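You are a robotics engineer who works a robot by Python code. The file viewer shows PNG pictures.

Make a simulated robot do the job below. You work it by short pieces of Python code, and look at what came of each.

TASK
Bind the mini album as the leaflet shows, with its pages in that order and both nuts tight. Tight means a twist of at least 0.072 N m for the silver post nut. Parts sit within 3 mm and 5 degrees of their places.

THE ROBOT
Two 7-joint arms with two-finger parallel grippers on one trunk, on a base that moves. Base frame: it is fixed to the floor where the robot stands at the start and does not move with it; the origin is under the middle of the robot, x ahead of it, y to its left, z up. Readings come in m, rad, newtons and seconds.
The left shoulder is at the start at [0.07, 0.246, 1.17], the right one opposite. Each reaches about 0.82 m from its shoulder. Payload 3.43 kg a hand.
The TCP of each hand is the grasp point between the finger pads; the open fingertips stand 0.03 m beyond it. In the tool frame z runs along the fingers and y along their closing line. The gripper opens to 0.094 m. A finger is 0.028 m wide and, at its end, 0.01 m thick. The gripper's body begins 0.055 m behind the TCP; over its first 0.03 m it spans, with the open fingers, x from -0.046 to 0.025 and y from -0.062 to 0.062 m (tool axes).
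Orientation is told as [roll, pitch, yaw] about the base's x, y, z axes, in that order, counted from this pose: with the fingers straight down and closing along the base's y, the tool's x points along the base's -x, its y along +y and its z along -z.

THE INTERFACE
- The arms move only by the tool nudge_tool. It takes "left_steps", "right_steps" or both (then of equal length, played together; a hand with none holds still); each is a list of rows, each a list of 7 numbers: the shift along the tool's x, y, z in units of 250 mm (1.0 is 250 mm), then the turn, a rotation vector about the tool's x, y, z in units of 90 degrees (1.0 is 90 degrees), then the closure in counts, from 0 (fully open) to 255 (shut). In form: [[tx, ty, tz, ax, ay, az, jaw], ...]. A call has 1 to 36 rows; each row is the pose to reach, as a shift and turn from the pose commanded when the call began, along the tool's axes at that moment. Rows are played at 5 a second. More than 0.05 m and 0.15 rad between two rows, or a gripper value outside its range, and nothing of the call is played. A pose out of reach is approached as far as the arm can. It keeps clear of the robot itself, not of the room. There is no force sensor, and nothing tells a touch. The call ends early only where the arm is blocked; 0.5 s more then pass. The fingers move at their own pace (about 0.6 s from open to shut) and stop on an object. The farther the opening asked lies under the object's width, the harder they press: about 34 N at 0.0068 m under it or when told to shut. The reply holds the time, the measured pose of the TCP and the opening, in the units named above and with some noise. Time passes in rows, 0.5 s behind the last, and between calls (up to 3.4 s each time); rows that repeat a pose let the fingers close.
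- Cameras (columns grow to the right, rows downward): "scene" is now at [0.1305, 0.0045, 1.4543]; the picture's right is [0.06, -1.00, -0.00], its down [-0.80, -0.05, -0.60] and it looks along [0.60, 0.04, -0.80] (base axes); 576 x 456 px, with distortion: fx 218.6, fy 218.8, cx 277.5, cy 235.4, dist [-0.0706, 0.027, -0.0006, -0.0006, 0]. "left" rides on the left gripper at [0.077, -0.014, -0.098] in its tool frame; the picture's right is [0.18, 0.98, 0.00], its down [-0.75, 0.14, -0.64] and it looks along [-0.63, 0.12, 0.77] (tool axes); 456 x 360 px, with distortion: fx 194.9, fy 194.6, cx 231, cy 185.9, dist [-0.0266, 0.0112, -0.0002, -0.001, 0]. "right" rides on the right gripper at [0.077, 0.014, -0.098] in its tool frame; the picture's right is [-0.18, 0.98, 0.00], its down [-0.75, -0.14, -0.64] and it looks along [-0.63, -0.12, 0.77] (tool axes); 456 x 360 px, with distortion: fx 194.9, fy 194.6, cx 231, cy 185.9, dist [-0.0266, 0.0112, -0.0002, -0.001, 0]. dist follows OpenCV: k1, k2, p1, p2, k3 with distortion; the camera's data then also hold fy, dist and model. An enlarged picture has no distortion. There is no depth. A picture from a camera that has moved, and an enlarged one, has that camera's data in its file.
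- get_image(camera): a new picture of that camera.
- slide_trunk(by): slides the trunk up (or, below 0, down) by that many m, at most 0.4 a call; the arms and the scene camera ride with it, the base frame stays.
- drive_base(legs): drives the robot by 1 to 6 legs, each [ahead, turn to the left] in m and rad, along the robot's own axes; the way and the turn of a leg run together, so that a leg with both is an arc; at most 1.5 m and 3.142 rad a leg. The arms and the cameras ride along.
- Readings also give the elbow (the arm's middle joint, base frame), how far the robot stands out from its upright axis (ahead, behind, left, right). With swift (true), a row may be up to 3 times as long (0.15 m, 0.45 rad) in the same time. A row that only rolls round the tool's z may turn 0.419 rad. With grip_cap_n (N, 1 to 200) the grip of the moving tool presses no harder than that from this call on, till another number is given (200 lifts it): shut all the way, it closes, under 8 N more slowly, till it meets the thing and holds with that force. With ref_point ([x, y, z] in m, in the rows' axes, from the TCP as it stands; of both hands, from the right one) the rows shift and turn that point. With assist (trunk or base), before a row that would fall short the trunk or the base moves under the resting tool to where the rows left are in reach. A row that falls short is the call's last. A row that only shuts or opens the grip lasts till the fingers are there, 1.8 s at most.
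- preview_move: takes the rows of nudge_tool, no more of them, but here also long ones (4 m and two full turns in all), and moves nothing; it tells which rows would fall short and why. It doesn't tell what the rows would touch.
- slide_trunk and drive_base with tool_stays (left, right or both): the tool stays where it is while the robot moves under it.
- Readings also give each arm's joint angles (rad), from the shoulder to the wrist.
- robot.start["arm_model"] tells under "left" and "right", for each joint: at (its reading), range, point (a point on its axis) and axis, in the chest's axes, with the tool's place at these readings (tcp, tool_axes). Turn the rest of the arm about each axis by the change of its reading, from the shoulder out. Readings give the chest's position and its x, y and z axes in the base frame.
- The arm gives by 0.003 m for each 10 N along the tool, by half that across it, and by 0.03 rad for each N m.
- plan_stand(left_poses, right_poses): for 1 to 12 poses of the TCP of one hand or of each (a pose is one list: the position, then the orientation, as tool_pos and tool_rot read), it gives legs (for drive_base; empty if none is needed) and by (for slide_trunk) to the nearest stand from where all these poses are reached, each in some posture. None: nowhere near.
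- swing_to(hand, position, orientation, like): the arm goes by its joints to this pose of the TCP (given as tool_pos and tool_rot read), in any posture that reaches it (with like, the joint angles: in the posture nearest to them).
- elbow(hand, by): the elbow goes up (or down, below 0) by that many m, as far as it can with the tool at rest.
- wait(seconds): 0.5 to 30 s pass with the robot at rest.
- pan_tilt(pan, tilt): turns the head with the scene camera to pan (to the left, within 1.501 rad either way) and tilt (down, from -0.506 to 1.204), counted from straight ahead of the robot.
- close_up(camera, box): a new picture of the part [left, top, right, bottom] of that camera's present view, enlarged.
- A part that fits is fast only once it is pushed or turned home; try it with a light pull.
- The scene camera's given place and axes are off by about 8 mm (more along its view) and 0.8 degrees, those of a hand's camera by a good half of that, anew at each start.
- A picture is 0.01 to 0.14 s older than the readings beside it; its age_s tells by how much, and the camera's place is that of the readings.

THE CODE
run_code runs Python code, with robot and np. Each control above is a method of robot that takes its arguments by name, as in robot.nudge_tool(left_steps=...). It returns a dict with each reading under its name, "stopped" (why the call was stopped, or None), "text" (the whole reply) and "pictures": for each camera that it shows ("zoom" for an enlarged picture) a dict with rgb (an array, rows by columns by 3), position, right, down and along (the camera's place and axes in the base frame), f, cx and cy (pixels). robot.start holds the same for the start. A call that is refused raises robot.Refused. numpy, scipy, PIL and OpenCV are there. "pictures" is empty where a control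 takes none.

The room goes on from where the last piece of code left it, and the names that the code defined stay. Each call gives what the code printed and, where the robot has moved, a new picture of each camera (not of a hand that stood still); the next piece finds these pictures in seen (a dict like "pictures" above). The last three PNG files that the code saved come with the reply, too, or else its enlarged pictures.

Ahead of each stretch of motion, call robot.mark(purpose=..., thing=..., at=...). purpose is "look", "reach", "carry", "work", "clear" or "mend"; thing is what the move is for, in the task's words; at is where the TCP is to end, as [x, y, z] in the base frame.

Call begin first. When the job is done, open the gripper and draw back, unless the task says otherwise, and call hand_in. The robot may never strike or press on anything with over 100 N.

Request:
begin()

```text
The code runs in /workdir/runs/start0.
time_s: 0.0
left_tool_pos: [0.513, 0.2258, 1.0719]
left_tool_rot: [0.001, -0.002, -0.002]
left_finger_gap: 0.0939
left_joint angles: [2.707, 0.044, 0.087, 1.724, 0.225, -1.161, 0.428]
left_elbow: [0.2201, 0.2578, 1.4216]
right_tool_pos: [0.3551, -0.4782, 1.045]
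right_tool_rot: [0.002, 0.001, -0.001]
right_finger_gap: 0.0936
right_joint angles: [2.253, 1.833, 1.18, 2.066, 0.627, 2.423, 2.48]
right_elbow: [0.0395, -0.5322, 1.1315]
trunk travel left (down, up): [-0.75, 0.09]
robot x, y, heading: [0.0004, -0.0017, 0.002]
stands out: [0.568, 0.272, 0.309, 0.595]
chest position: [-0.0002, 0.0005, 1.1694]
chest axes: [[1.0, 0.0, -0.0001], [0.0, 1.0, 0.0001], [0.0001, -0.0001, 1.0]]
head pan, tilt: [0.059, 0.925]
at 0 s; pictures: scene, right, left
```

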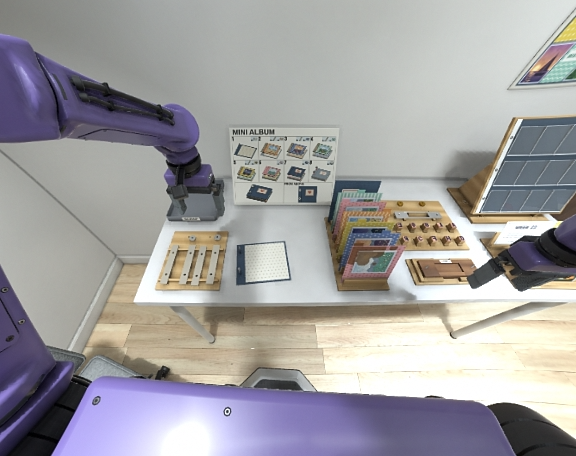

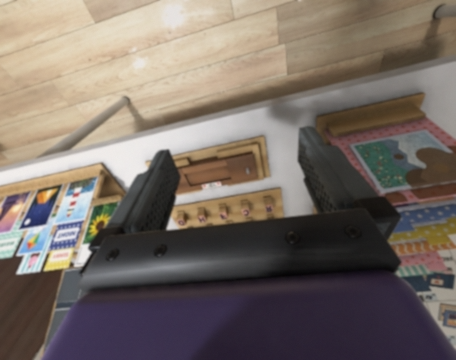

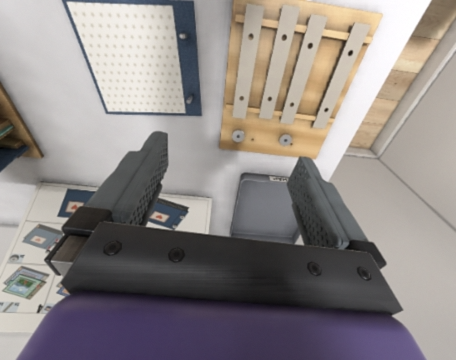

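```python
from PIL import Image
import json
print({k:(v if k not in('pictures','arm_model','text') else '...') for k,v in robot.start.items()})
print(robot.start['arm_model'])
for k,p in robot.start['pictures'].items():
    print(k,{a:(b if a!='rgb' else b.shape) for a,b in p.items()})
def cu(cam,box,name=None):
    r=robot.close_up(camera=cam,box=box)
    p=r['pictures']['zoom']
    if name: Image.fromarray(p['rgb']).save(name)
    return p
p=cu('scene',[222,118,346,212],'a.png')
print({a:(b if a!='rgb' else b.shape) for a,b in p.items()})
p2=cu('scene',[315,170,415,300],'b.png')
p3=cu('scene',[145,215,305,300],'c.png')
```

```text
{'stopped': None, 'text': '...', 'time_s': 0.0, 'left_tool_pos': [0.513, 0.2258, 1.0719], 'left_tool_rot': [0.001, -0.002, -0.002], 'left_finger_gap': 0.0939, 'left_joint angles': [2.707, 0.044, 0.087, 1.724, 0.225, -1.161, 0.428], 'left_elbow': [0.2201, 0.2578, 1.4216], 'right_tool_pos': [0.3551, -0.4782, 1.045], 'right_tool_rot': [0.002, 0.001, -0.001], 'right_finger_gap': 0.0936, 'right_joint angles': [2.253, 1.833, 1.18, 2.066, 0.627, 2.423, 2.48], 'right_elbow': [0.0395, -0.5322, 1.1315], 'trunk travel left (down, up)': [-0.75, 0.09], 'robot x, y, heading': [0.0004, -0.0017, 0.002], 'stands out': [0.568, 0.272, 0.309, 0.595], 'chest position': [-0.0002, 0.0005, 1.1694], 'chest axes': [[1.0, 0.0, -0.0001], [0.0, 1.0, 0.0001], [0.0001, -0.0001, 1.0]], 'head pan, tilt': [0.059, 0.925], 'pictures': '...', 'arm_model': '...'}
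{'left': {'at': [2.70701, 0.04433, 0.08709, 1.72351, 0.22497, -1.16064, 0.42795], 'range': [[-1.15192, 2.96706], [-0.40143, 2.56563], [-2.56563, 2.56563], [0.03491, 2.51327], [-2.86234, 2.86234], [-2.86234, 2.86234], [-3.00197, 3.00197]], 'point': [[0.0699, 0.1772, 0.0001], [0.0699, 0.2465, 0.0], [0.1064, 0.2503, 0.0788], [0.2185, 0.2567, 0.2501], [0.3238, 0.2477, 0.216], [0.5128, 0.2266, 0.0912], [0.5128, 0.2266, 0.0362]], 'axis': [[0.0, -1.0, 0.0001], [-0.9071, 0.0001, 0.4209], [-0.4205, -0.0444, -0.9062], [0.0603, 0.9952, -0.0768], [-0.8308, 0.0927, 0.5489], [-0.3596, -0.7878, 0.5001], [-0.0003, 0.0, 1.0]], 'slides': [False, False, False, False, False, False, False], 'tcp': [0.5128, 0.2266, -0.0988], 'tool_axes': [[-1.0, 0.0001, -0.0003], [0.0001, 1.0, 0.0], [0.0003, 0.0, -1.0]]}, 'right': {'at': [2.25374, 1.83347, 1.18002, 2.06664, 0.62727, 2.42182, 2.47994], 'range': [[-1.15192, 2.96706], [-0.40143, 2.56563], [-2.56563, 2.56563], [0.03491, 2.51327], [-2.86234, 2.86234], [-2.86234, 2.86234], [-3.00197, 3.00197]], 'point': [[0.0699, -0.1769, 0.0001], [0.0699, -0.2461, 0.0001], [0.0524, -0.33, -0.0141], [0.0392, -0.5328, -0.0393], [0.1452, -0.5349, -0.0063], [0.3537, -0.4784, 0.0651], [0.3537, -0.4784, 0.0101]], 'axis': [[0.0, -1.0, 0.0001], [0.6312, -0.0001, -0.7756], [-0.2014, -0.9657, -0.1638], [-0.2983, -0.0988, 0.9494], [0.9165, 0.2483, 0.3138], [0.5319, 0.6832, -0.5002], [0.0001, -0.0002, -1.0]], 'slides': [False, False, False, False, False, False, False], 'tcp': [0.3537, -0.4784, -0.1249], 'tool_axes': [[-1.0, -0.0002, -0.0001], [-0.0002, 1.0, -0.0002], [0.0001, -0.0002, -1.0]]}}
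scene {'position': array([0.1305, 0.0045, 1.4543]), 'right': array([ 5.910e-02, -9.983e-01, -2.000e-04]), 'down': array([-0.7971, -0.0471, -0.602 ]), 'along': array([ 0.601 ,  0.0357, -0.7985]), 'f': 218.6, 'cx': 277.5, 'cy': 235.4, 'fy': 218.8, 'dist': array([-0.0706,  0.027 , -0.0006, -0.0006,  0.    ]), 'model': 'radial', 'age_s': 0.047, 'rgb': (456, 576, 3)}
right {'position': array([ 0.2769, -0.4635,  1.143 ]), 'right': array([ 1.833e-01,  9.830e-01, -8.000e-04]), 'down': array([ 0.7542, -0.1402,  0.6415]), 'along': array([ 0.6305, -0.1183, -0.7671]), 'f': 194.9, 'cx': 231.0, 'cy': 185.9, 'fy': 194.6, 'dist': array([-0.0266,  0.0112, -0.0002, -0.001 ,  0.    ]), 'model': 'radial', 'age_s': 0.051, 'rgb': (360, 456, 3)}
left {'position': array([0.4361, 0.2116, 1.1695]), 'right': array([-1.839e-01,  9.829e-01,  8.000e-04]), 'down': array([0.7536, 0.1405, 0.6422]), 'along': array([ 0.6312,  0.1186, -0.7665]), 'f': 194.9, 'cx': 231.0, 'cy': 185.9, 'fy': 194.6, 'dist': array([-0.0266,  0.0112, -0.0002, -0.001 ,  0.    ]), 'model': 'radial', 'age_s': 0.04, 'rgb': (360, 456, 3)}
{'position': array([0.1305, 0.0045, 1.4543]), 'right': array([ 5.910e-02, -9.983e-01, -2.000e-04]), 'down': array([-0.7971, -0.0471, -0.602 ]), 'along': array([ 0.601 ,  0.0357, -0.7985]), 'f': 992.2, 'cx': 257.0, 'cy': 552.9, 'age_s': 0.047, 'rgb': (454, 576, 3)}
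at 0 s; pictures: a.png, b.png, c.png
```

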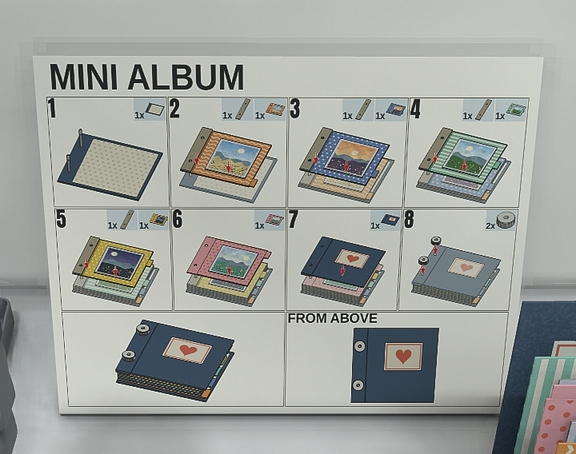

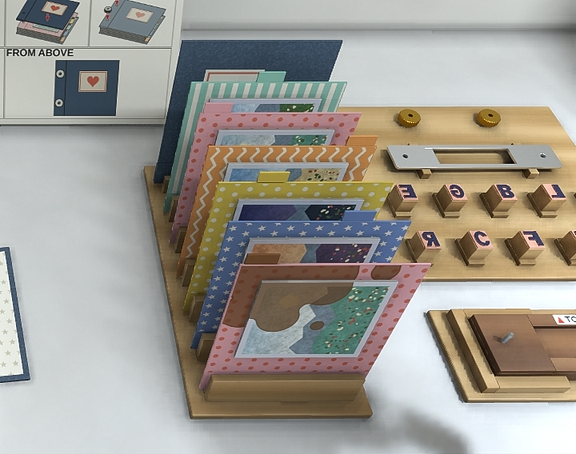

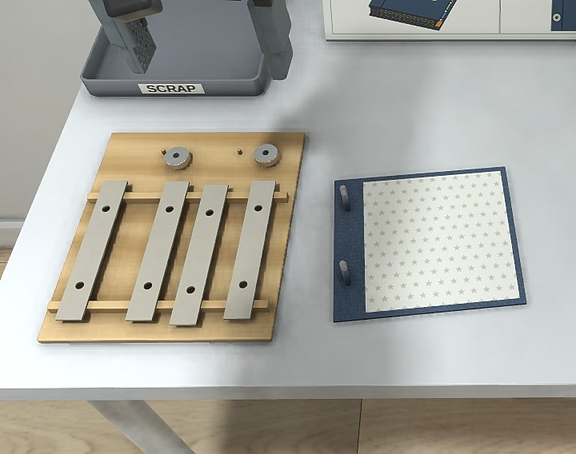

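```python
p=cu('scene',[228,134,286,180],'a.png')
p2=cu('scene',[280,134,338,180],'b.png')
p3=cu('scene',[228,170,338,210],'c.png')
print(p['f'],p['rgb'].shape)
```

```text
2097.4 (454, 576, 3)
at 0 s; pictures: a.png, b.png, c.png
```

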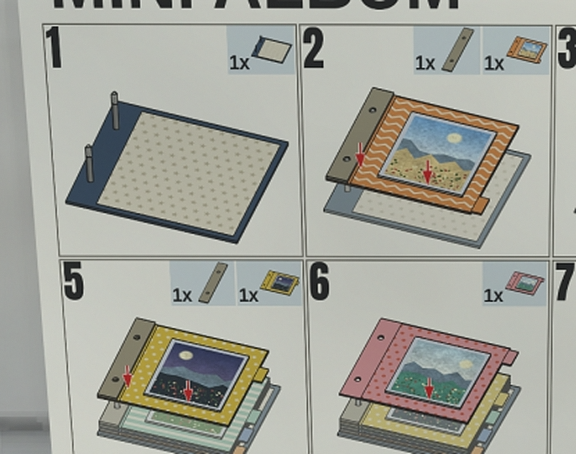

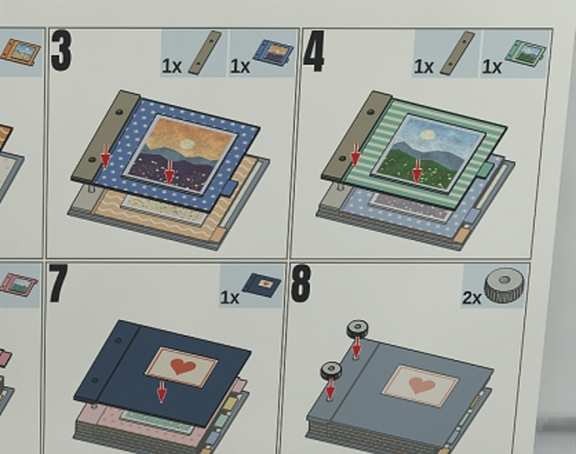

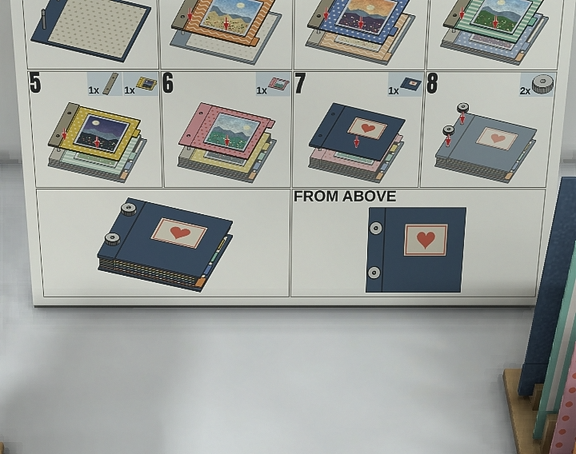

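```python
def grid(ps,name,cols=2):
    ims=[p['rgb'] if isinstance(p,dict) else p for p in ps]
    h=max(i.shape[0] for i in ims); w=max(i.shape[1] for i in ims)
    rows=(len(ims)+cols-1)//cols
    G=np.zeros((rows*h,cols*w,3),np.uint8)
    for k,i in enumerate(ims):
        G[(k//cols)*h:(k//cols)*h+i.shape[0],(k%cols)*w:(k%cols)*w+i.shape[1]]=i
    Image.fromarray(G).save(name)
grid([cu('scene',b) for b in ([254,134,290,162],[280,134,316,162],[305,134,341,162],[228,158,264,186])],'a.png')
grid([cu('scene',b) for b in ([254,158,290,186],[280,158,316,186],[240,180,280,210],[288,180,328,210])],'b.png')
grid([cu('scene',b) for b in ([325,175,390,225],[330,205,405,260],[330,240,410,298],[230,235,298,290])],'c.png')
```

```text
at 0 s; pictures: a.png, b.png, c.png
```

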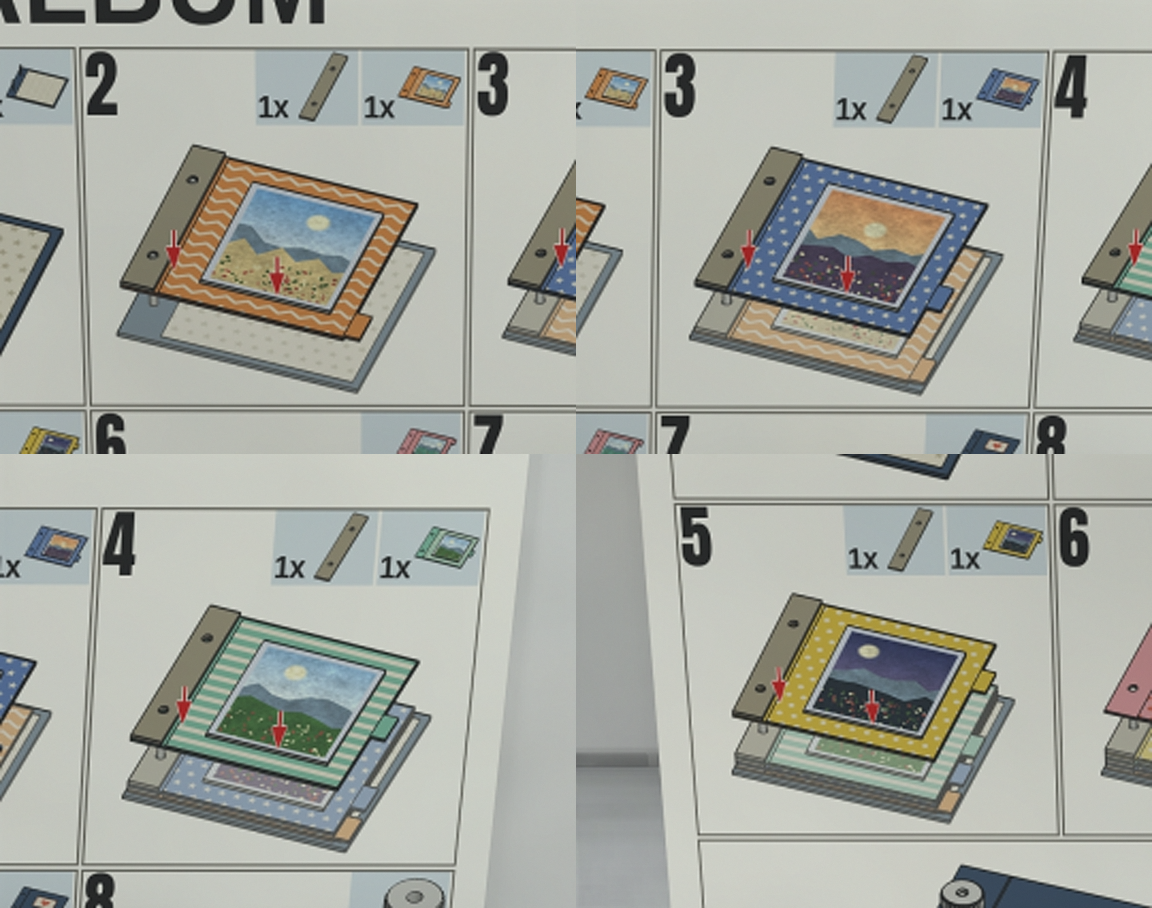

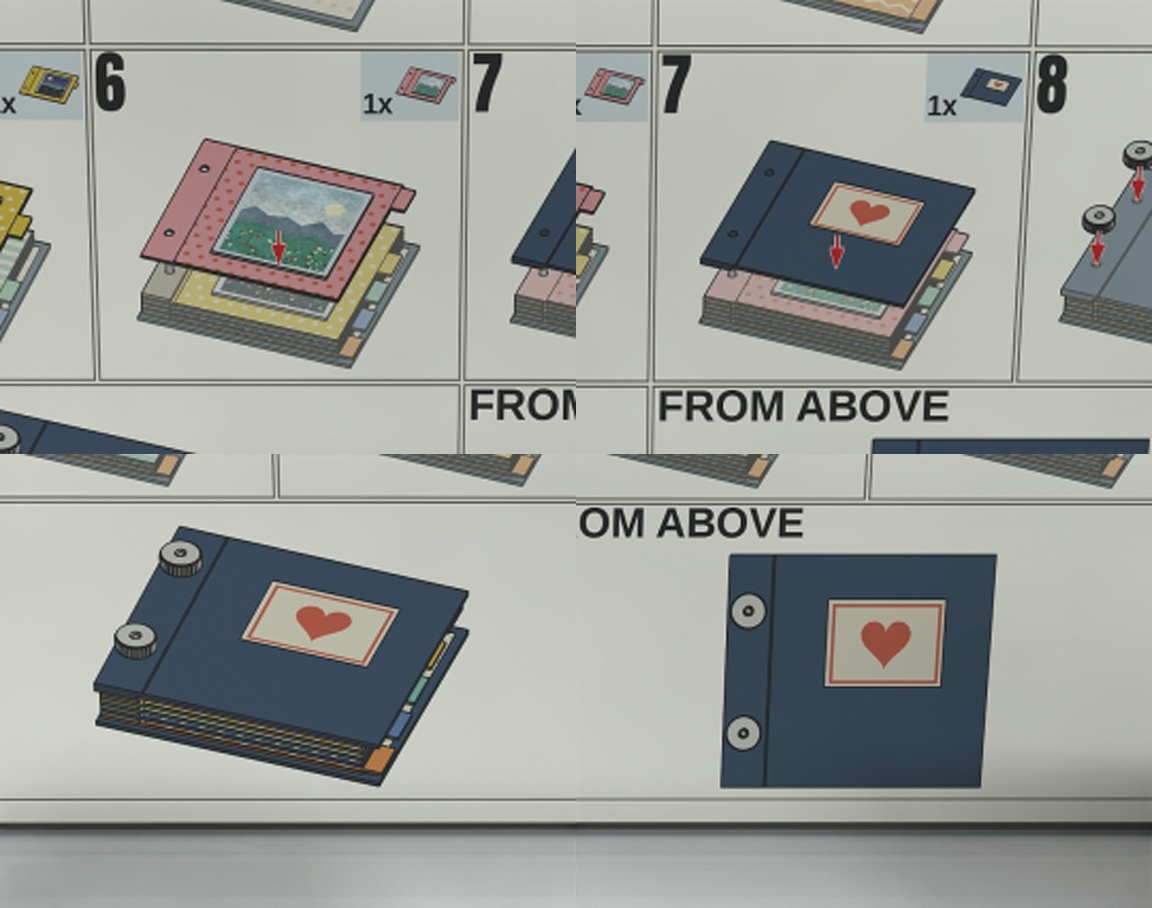

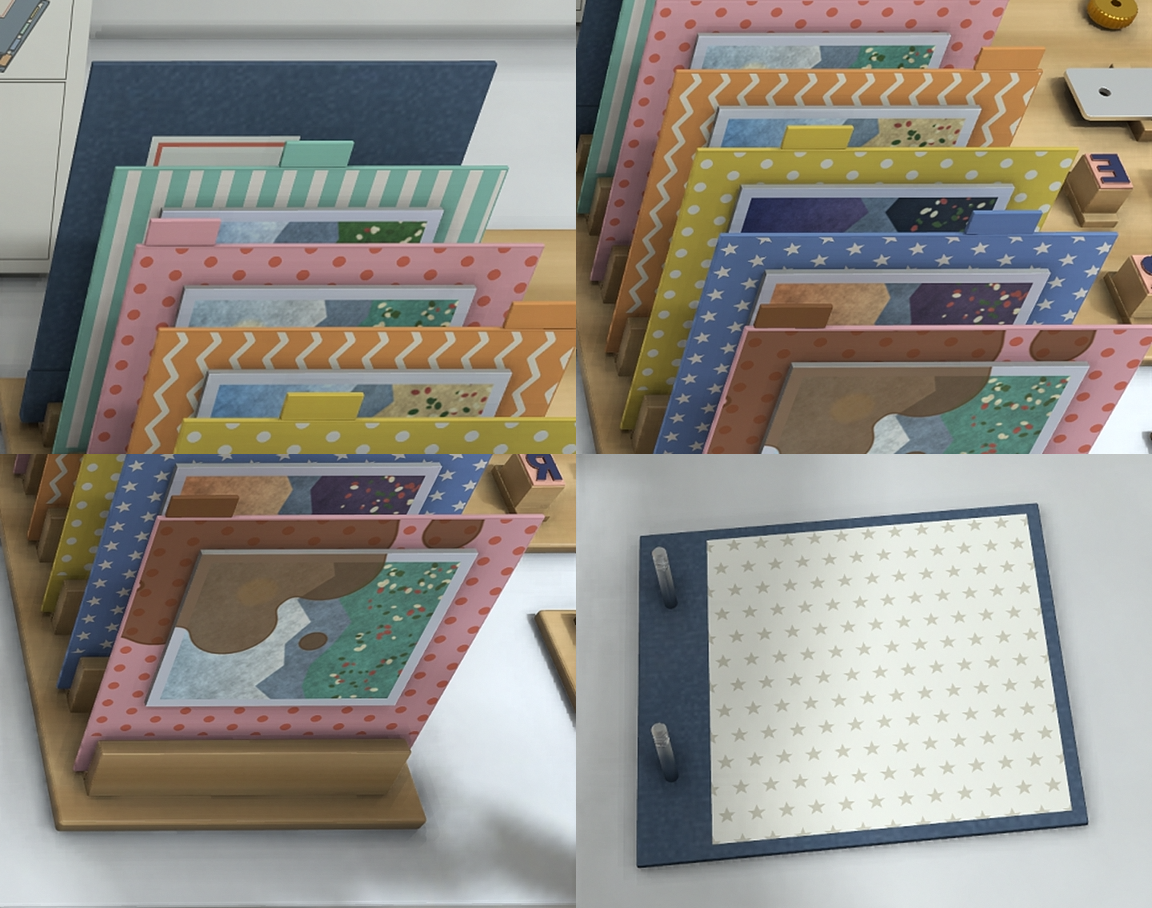

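```python
import pickle
P={}
P['sA']=cu('scene',[230,232,300,290]); P['lA']=cu('left',[55,0,215,126])
P['sB']=cu('scene',[150,225,235,295]); P['lB']=cu('left',[195,0,395,165])
for k in P: print(k,P[k]['f'],P[k]['cx'],P[k]['cy'],P[k]['rgb'].shape)
import cv2
def up(p,s=2):
    im=p['rgb'] if isinstance(p,dict) else p
    return cv2.resize(im,None,fx=s,fy=s,interpolation=cv2.INTER_CUBIC)
grid([P['sA'],P['lA'],P['sB'],P['lB']],'a.png')
```

```text
sA 1701.6 386.1 26.2 (454, 576, 3)
lA 544.2 499.1 527.4 (360, 456, 3)
sB 1384.7 836.8 66.9 (454, 576, 3)
lB 416.8 88.2 404.4 (360, 456, 3)
at 0 s; pictures: a.png
```

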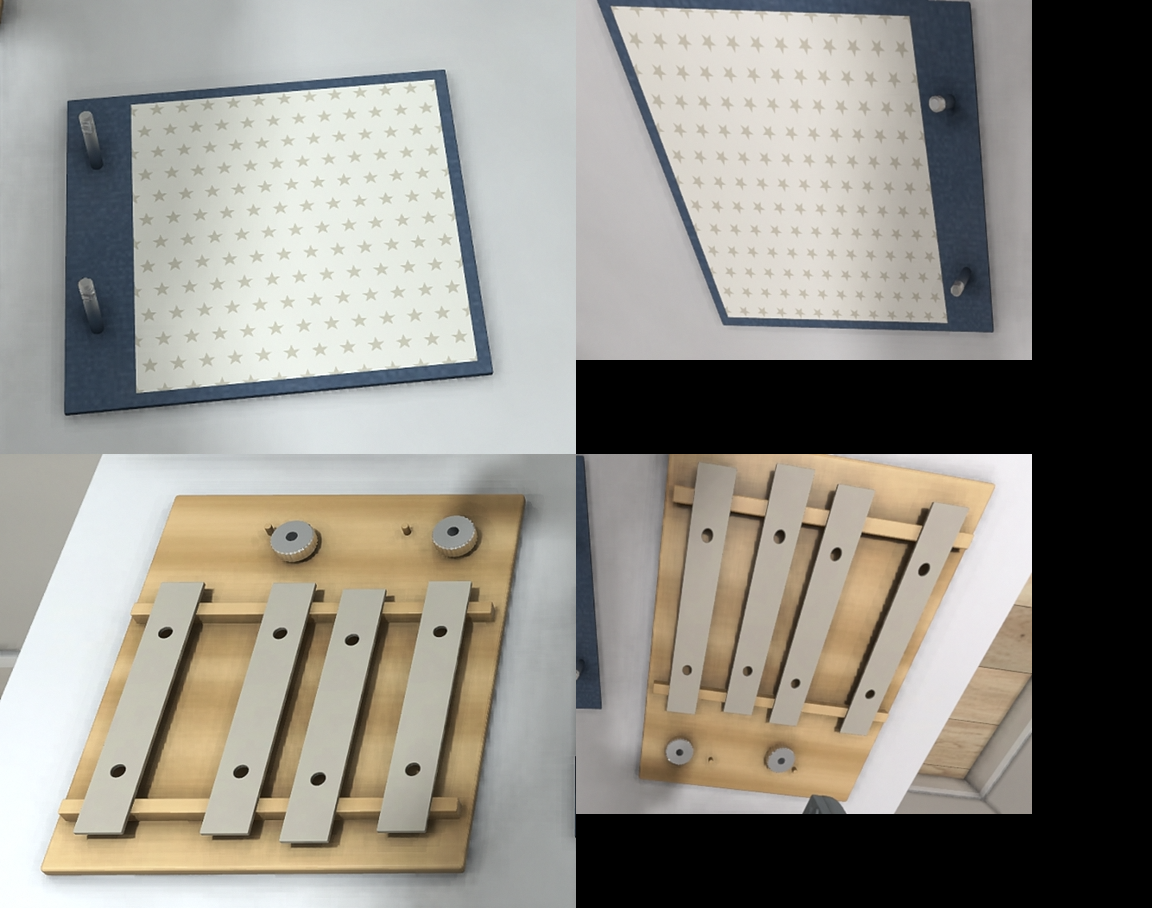

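```python
np.set_printoptions(precision=4,suppress=True,linewidth=150)
from scipy.spatial.transform import Rotation as Rot
def ray(p,uv):
    u,v=uv
    if 'dist' in p:
        K=np.array([[p['f'],0,p['cx']],[0,p['fy'],p['cy']],[0,0,1]])
        x,y=cv2.undistortPoints(np.array([[[u,v]]],float),K,np.array(p['dist']))[0,0]
    else:
        x=(u-p['cx'])/p['f']; y=(v-p['cy'])/p['f']
    d=x*np.array(p['right'])+y*np.array(p['down'])+np.array(p['along'])
    return np.array(p['position'],float),d/np.linalg.norm(d)
def tri(*obs):
    A=np.zeros((3,3));b=np.zeros(3);rs=[]
    for p,uv in obs:
        o,d=ray(p,uv);M=np.eye(3)-np.outer(d,d);A+=M;b+=M@o;rs.append((o,d))
    X=np.linalg.solve(A,b)
    return X,[round(float(np.linalg.norm(np.cross(X-o,d))),4) for o,d in rs]
def onz(p,uv,z):
    o,d=ray(p,uv);return o+d*(z-o[2])/d[2]
def proj(p,X):
    X=np.atleast_2d(X)-np.array(p['position'])
    c=np.stack([X@p['right'],X@p['down'],X@p['along']],1)
    if 'dist' in p:
        K=np.array([[p['f'],0,p['cx']],[0,p['fy'],p['cy']],[0,0,1]])
        return cv2.projectPoints(c,np.zeros(3),np.zeros(3),K,np.array(p['dist']))[0][:,0].squeeze()
    return (c[:,:2]/c[:,2:]*p['f']+[p['cx'],p['cy']]).squeeze()
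L=lambda u,v:(u-576,v)
pts={'paper far-left':((131,105),L(947,322)),'paper far-right':((435,80),L(727,317)),'paper near-left':((136,392),L(909,16)),'paper near-right':((477,360),L(611,7)),
'cover far-left':((68,101),L(993,331)),'cover far-right':((445,70),L(723,324)),'cover near-left':((65,412),L(970,3)),
'post far top':((86,118),L(957,290)),'post near top':((86,285),L(937,104)),'post far base':((96,163),L(965,275)),'post near base':((96,327),L(947,103))}
for k,(a,b) in pts.items(): print(k,*tri((P['sA'],a),(P['lA'],b)))
S=lambda u,v:(u,v-454)
LL=lambda u,v:(u-576,v-454)
pts={'s1 far':(S(440,631),LL(687,670)),'s1 near':(S(413,769),LL(707,535)),'s2 far':(S(352,639),LL(747,671)),'s2 near':(S(318,779),LL(779,537)),
's3 far':(S(280,633),LL(795,683)),'s3 near':(S(241,771),LL(836,554)),'s4 far':(S(165,632),LL(870,694)),'s4 near':(S(118,771),LL(924,569)),
'nut1':(S(453,531),LL(679,752)),'nut2':(S(291,536),LL(781,761)),'board far-right':(S(525,496),LL(640,778)),'board near-left':(S(42,871),LL(994,484))}
for k,(a,b) in pts.items(): print(k,*tri((P['sB'],a),(P['lB'],b)))
```

```text
paper far-left [0.5808 0.1508 0.7884] [0.0029, 0.0029]
paper far-right [0.5995 0.0075 0.7973] [0.0043, 0.0043]
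paper near-left [0.43   0.1265 0.7951] [0.0006, 0.0006]
paper near-right [ 0.4526 -0.0159  0.7989] [0.0021, 0.0021]
cover far-left [0.5832 0.1821 0.7846] [0.0024, 0.0024]
cover far-right [0.6056 0.0031 0.7967] [0.0039, 0.0039]
cover near-left [0.4199 0.1555 0.7929] [0.0, 0.0]
post far top [0.5468 0.1617 0.8255] [0.0021, 0.0021]
post near top [0.4602 0.1476 0.8299] [0.0006, 0.0006]
post far base [0.5477 0.1617 0.7884] [0.0032, 0.0032]
post near base [0.4604 0.1473 0.794 ] [0.002, 0.002]
s1 far [0.534  0.2502 0.7991] [0.0006, 0.0006]
s1 near [0.4443 0.2427 0.8073] [0.0007, 0.0007]
s2 far [0.5266 0.2998 0.7969] [0.0004, 0.0004]
s2 near [0.4365 0.2913 0.8058] [0.0013, 0.0013]
s3 far [0.5292 0.3432 0.7949] [0.0014, 0.0014]
s3 near [0.4383 0.333  0.8066] [0.0023, 0.0023]
s4 far [0.525  0.4083 0.7977] [0.003, 0.003]
s4 near [0.4346 0.397  0.8078] [0.0033, 0.0033]
nut1 [0.6098 0.2607 0.792 ] [0.0021, 0.0021]
nut2 [0.6094 0.366  0.7765] [0.0006, 0.0006]
board far-right [0.6527 0.2285 0.7755] [0.0032, 0.0032]
board near-left [0.3836 0.4212 0.7971] [0.0035, 0.0035]
at 0 s; pictures: none, as the robot has not moved
```

```python
P['sLf']=cu('scene',[155,165,230,228]); P['sRf']=cu('scene',[460,215,576,305])
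P['lf1']=cu('left',[70,120,220,240]); P['lf2']=cu('left',[260,140,410,260])
grid([P['sLf'],P['sRf'],P['lf1'],P['lf2']],'a.png')
P['rA']=cu('right',[290,70,456,250]); P['rB']=cu('right',[130,115,300,245])
P['sC']=cu('scene',[385,190,485,295])
P['sD']=cu('scene',[318,172,418,298])
grid([P['rA'],P['rB'],P['sC'],P['sD']],'b.png')
r=robot.get_image(camera='scene'); print(r.keys()); print(r['text'])
```

```text
dict_keys(['stopped', 'text', 'taken', 'pictures'])
taken
at 0 s; pictures: a.png, b.png
```

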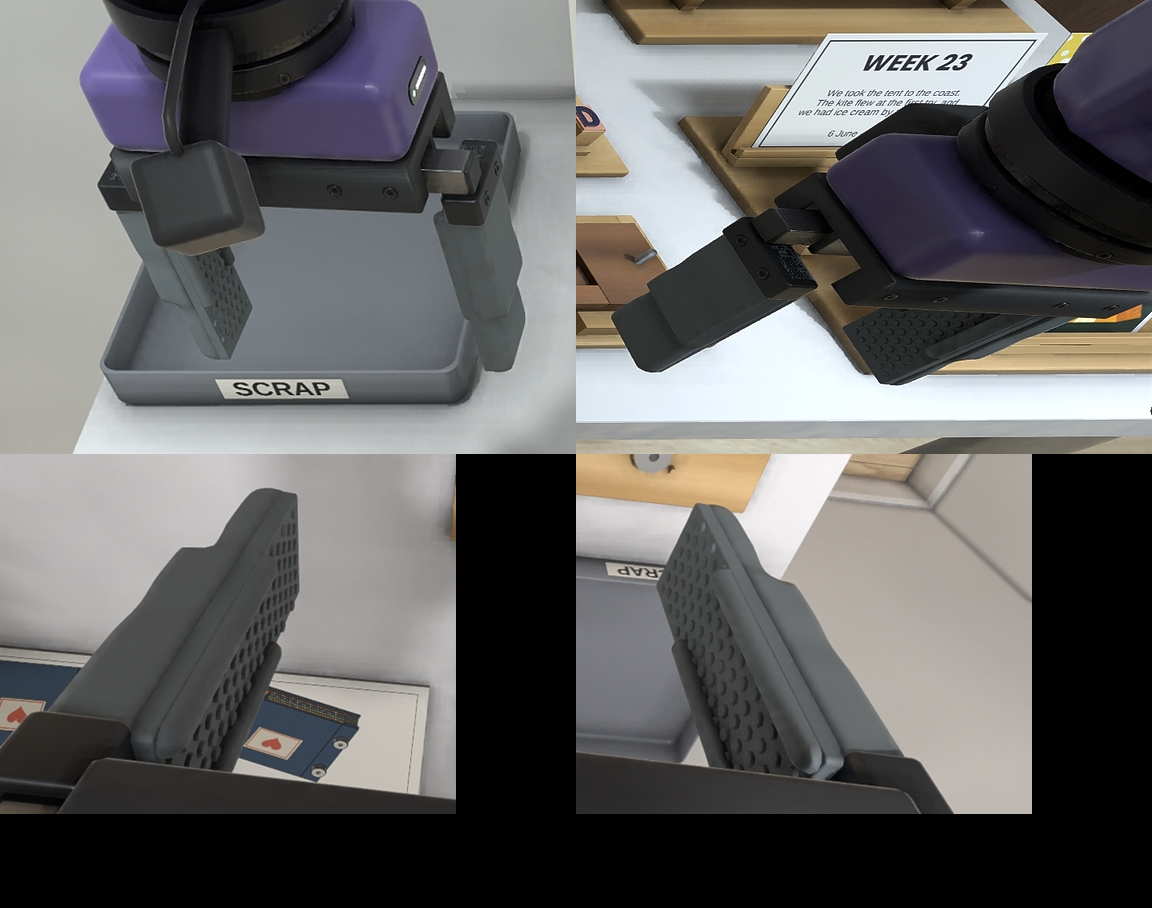

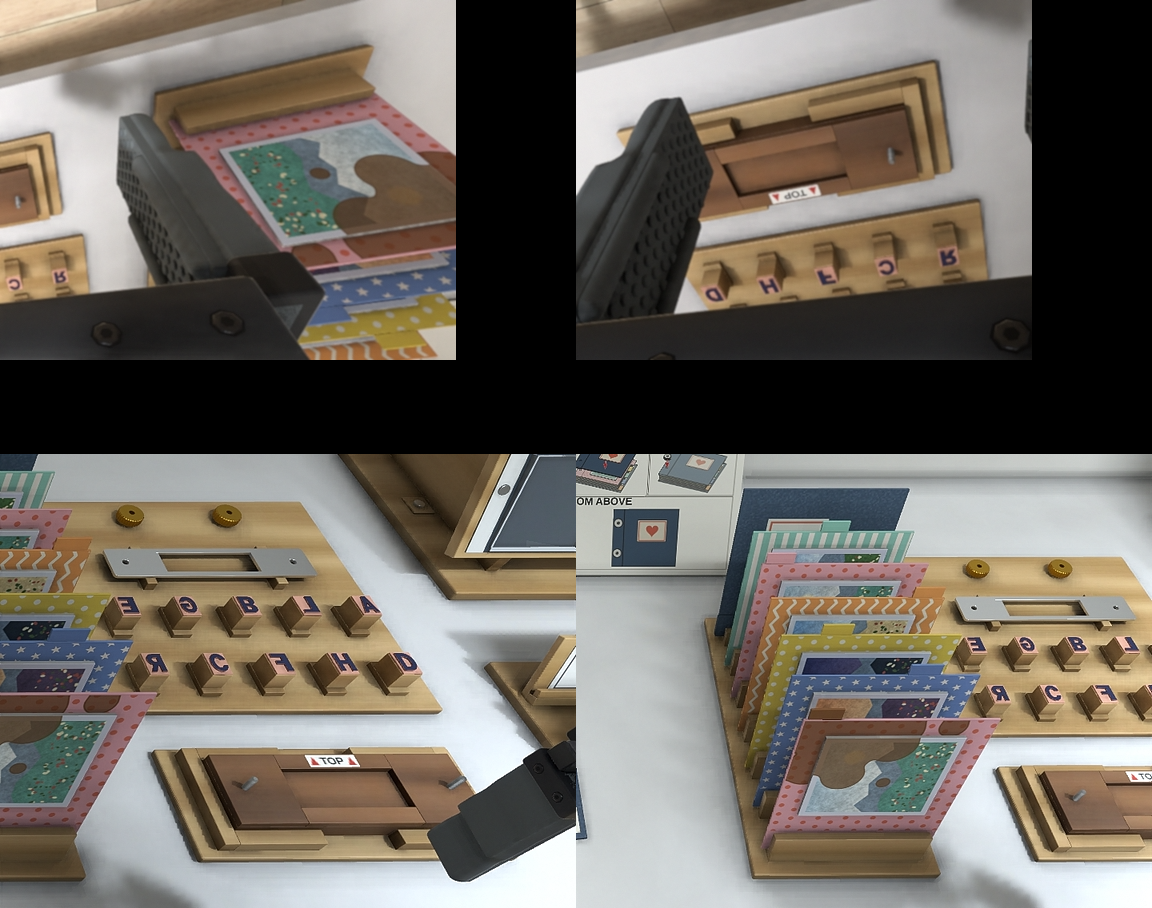

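```python
def show(p,name=None,s=2,marks=None,step=50,crop=None):
    im=p['rgb'] if isinstance(p,dict) else p
    x0=y0=0
    if crop: x0,y0,x1,y1=crop; im=im[y0:y1,x0:x1]
    im=cv2.resize(im,None,fx=s,fy=s,interpolation=cv2.INTER_CUBIC).copy()
    T=lambda u,v:(int(round((u-x0+.5)*s-.5)),int(round((v-y0+.5)*s-.5)))
    if step:
        for u in range((x0//step+1)*step,x0+im.shape[1]//s,step):
            cv2.line(im,(T(u,0)[0],0),(T(u,0)[0],8),(255,0,0),1); cv2.putText(im,str(u),(T(u,0)[0]-12,20),0,0.4,(255,0,0),1)
        for v in range((y0//step+1)*step,y0+im.shape[0]//s,step):
            cv2.line(im,(0,T(0,v)[1]),(8,T(0,v)[1]),(255,0,0),1); cv2.putText(im,str(v),(10,T(0,v)[1]+4),0,0.4,(255,0,0),1)
    if marks is not None:
        for m in np.atleast_2d(marks):
            cv2.drawMarker(im,T(*m[:2]),(255,0,255),cv2.MARKER_CROSS,9,1)
    if name: Image.fromarray(im).save(name)
    return im
P['sE']=cu('scene',[322,172,412,243]); P['sF']=cu('scene',[322,225,412,296]); P['rC']=cu('right',[310,80,456,200])
show(P['sE'],'a.png');show(P['sF'],'b.png');show(P['rC'],'c.png')
```

```text
at 0 s; pictures: a.png, b.png, c.png
```

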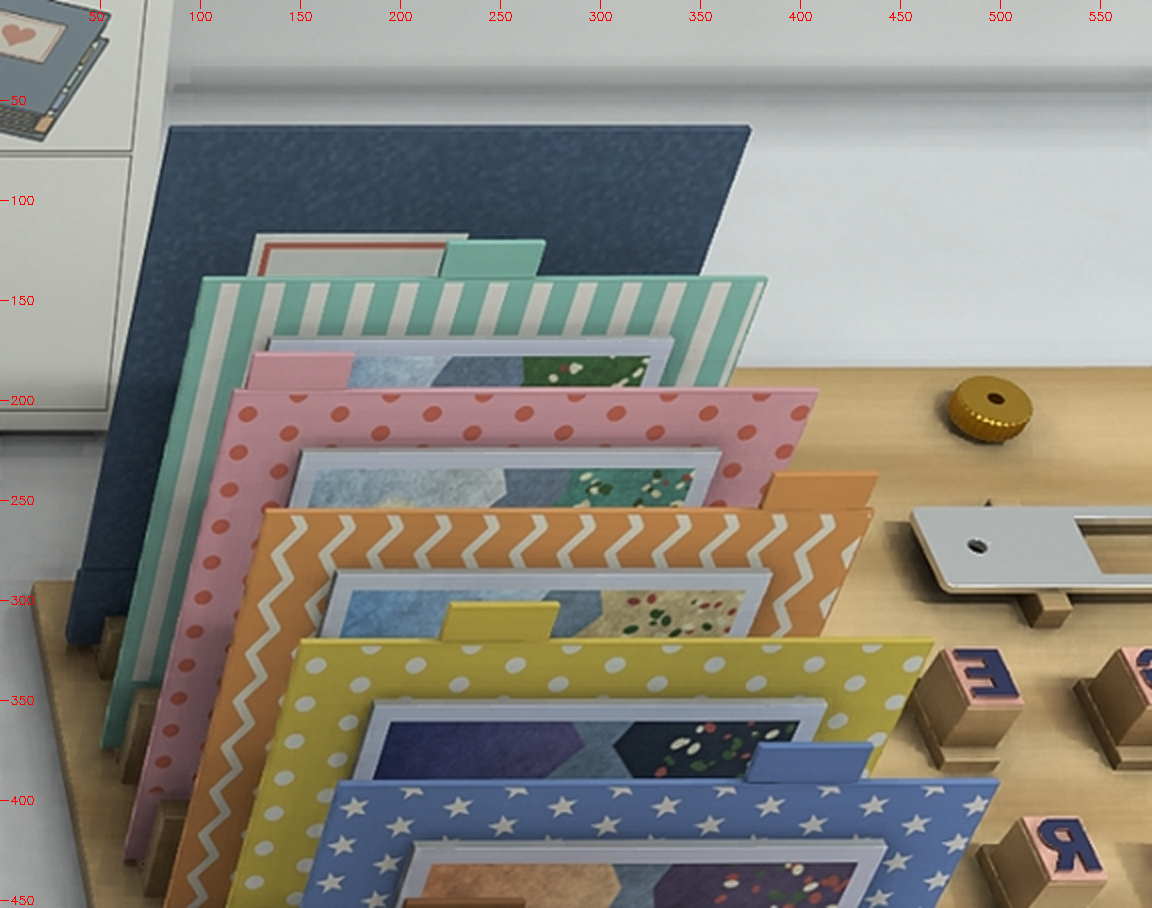

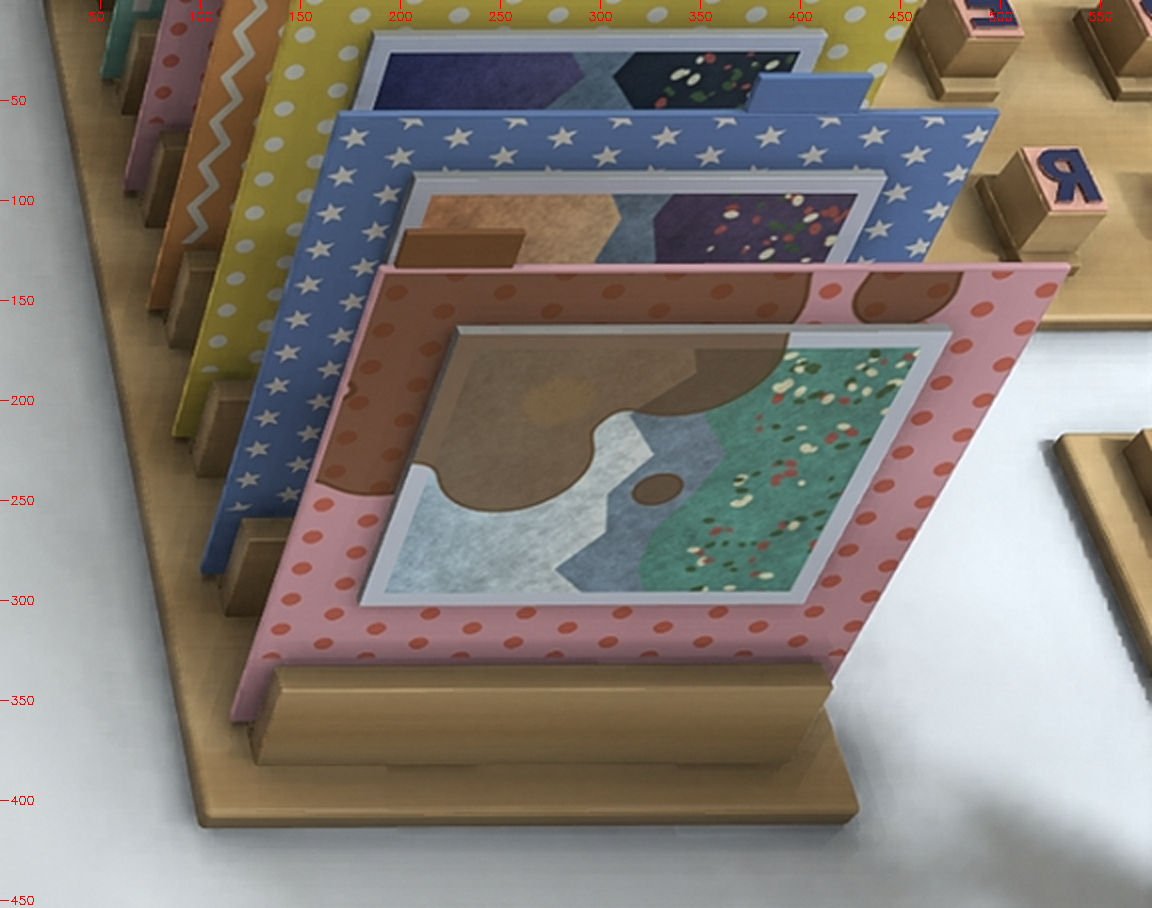

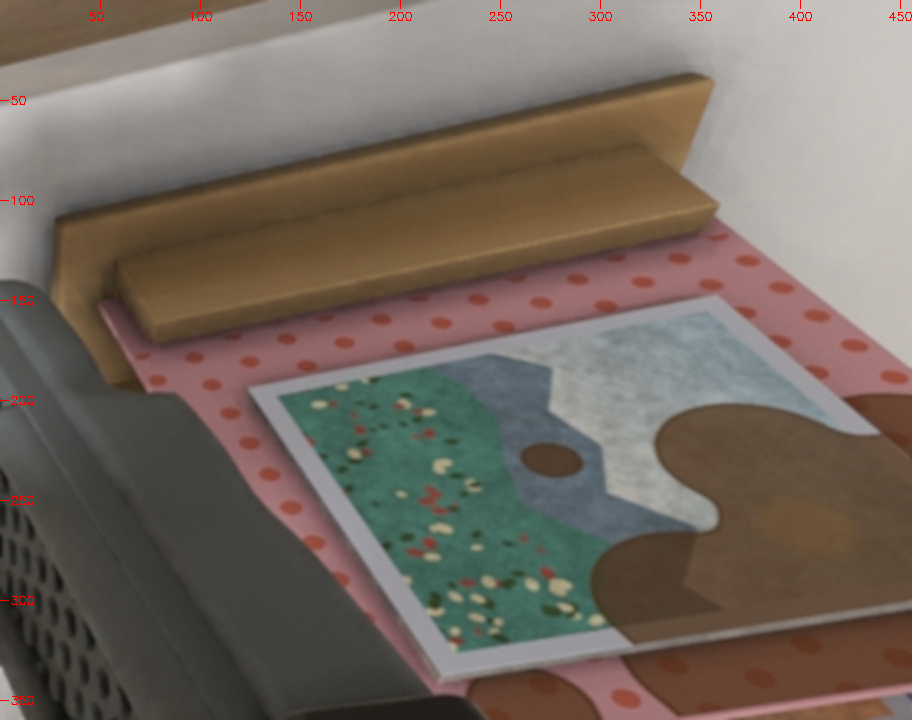

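```python
from scipy import ndimage as ndi
def rectify(p,quad,W=720,H=760):
    Hm=cv2.getPerspectiveTransform(np.float32(quad),np.float32([[0,0],[W,0],[W,H],[0,H]]))
    return cv2.warpPerspective(p['rgb'],Hm,(W,H),flags=cv2.INTER_CUBIC),Hm
def stars(p,quad):
    im,Hm=rectify(p,quad)
    g=im[...,2].astype(float); bg=ndi.grey_closing(ndi.gaussian_filter(g,1),size=(41,41)); d=(bg-g)/bg
    lab,n=ndi.label(d>0.11); out=[]
    for i in range(1,n+1):
        m=lab==i
        if 120<m.sum()<900:
            m=ndi.binary_dilation(m,iterations=3); w=np.clip(d-0.05,0,None)*m
            c=np.array(ndi.center_of_mass(w))[::-1]
            if 22<c[0]<698 and 22<c[1]<738: out.append(c)
    out=np.array(out)
    return out,cv2.perspectiveTransform(out[None],np.linalg.inv(Hm))[0],im
qa=[(131,105),(435,80),(477,360),(136,392)]; qb=[L(947,322),L(727,317),L(611,7),L(909,16)]
ra,ua,ima=stars(P['sA'],qa); rb,ub,imb=stars(P['lA'],qb)
print(len(ra),len(rb))
M=[(i,int(np.argmin(np.linalg.norm(rb-a,axis=1)))) for i,a in enumerate(ra) if np.linalg.norm(rb-a,axis=1).min()<12]
print(len(M))
Hh,_=cv2.findHomography(ua[[i for i,j in M]],ub[[j for i,j in M]])
e=cv2.perspectiveTransform(ua[[i for i,j in M]][None],Hh)[0]-ub[[j for i,j in M]]; print(e.std(0))
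grid([show(ima,s=1,marks=ra),show(imb,s=1,marks=rb)],'a.png')
P['lS']=cu('left',[0,170,230,351]); P['sS']=cu('scene',[228,120,345,212])
P['lT']=cu('left',[225,150,456,332]); P['rS']=cu('right',[90,180,380,360])
grid([show(P['lS'],s=1),show(P['lT'],s=1),show(P['rS'],s=1),show(P['sS'],s=1)],'b.png')
```

```text
127 127
127
[0.0711 0.0601]
at 0 s; pictures: a.png, b.png
```

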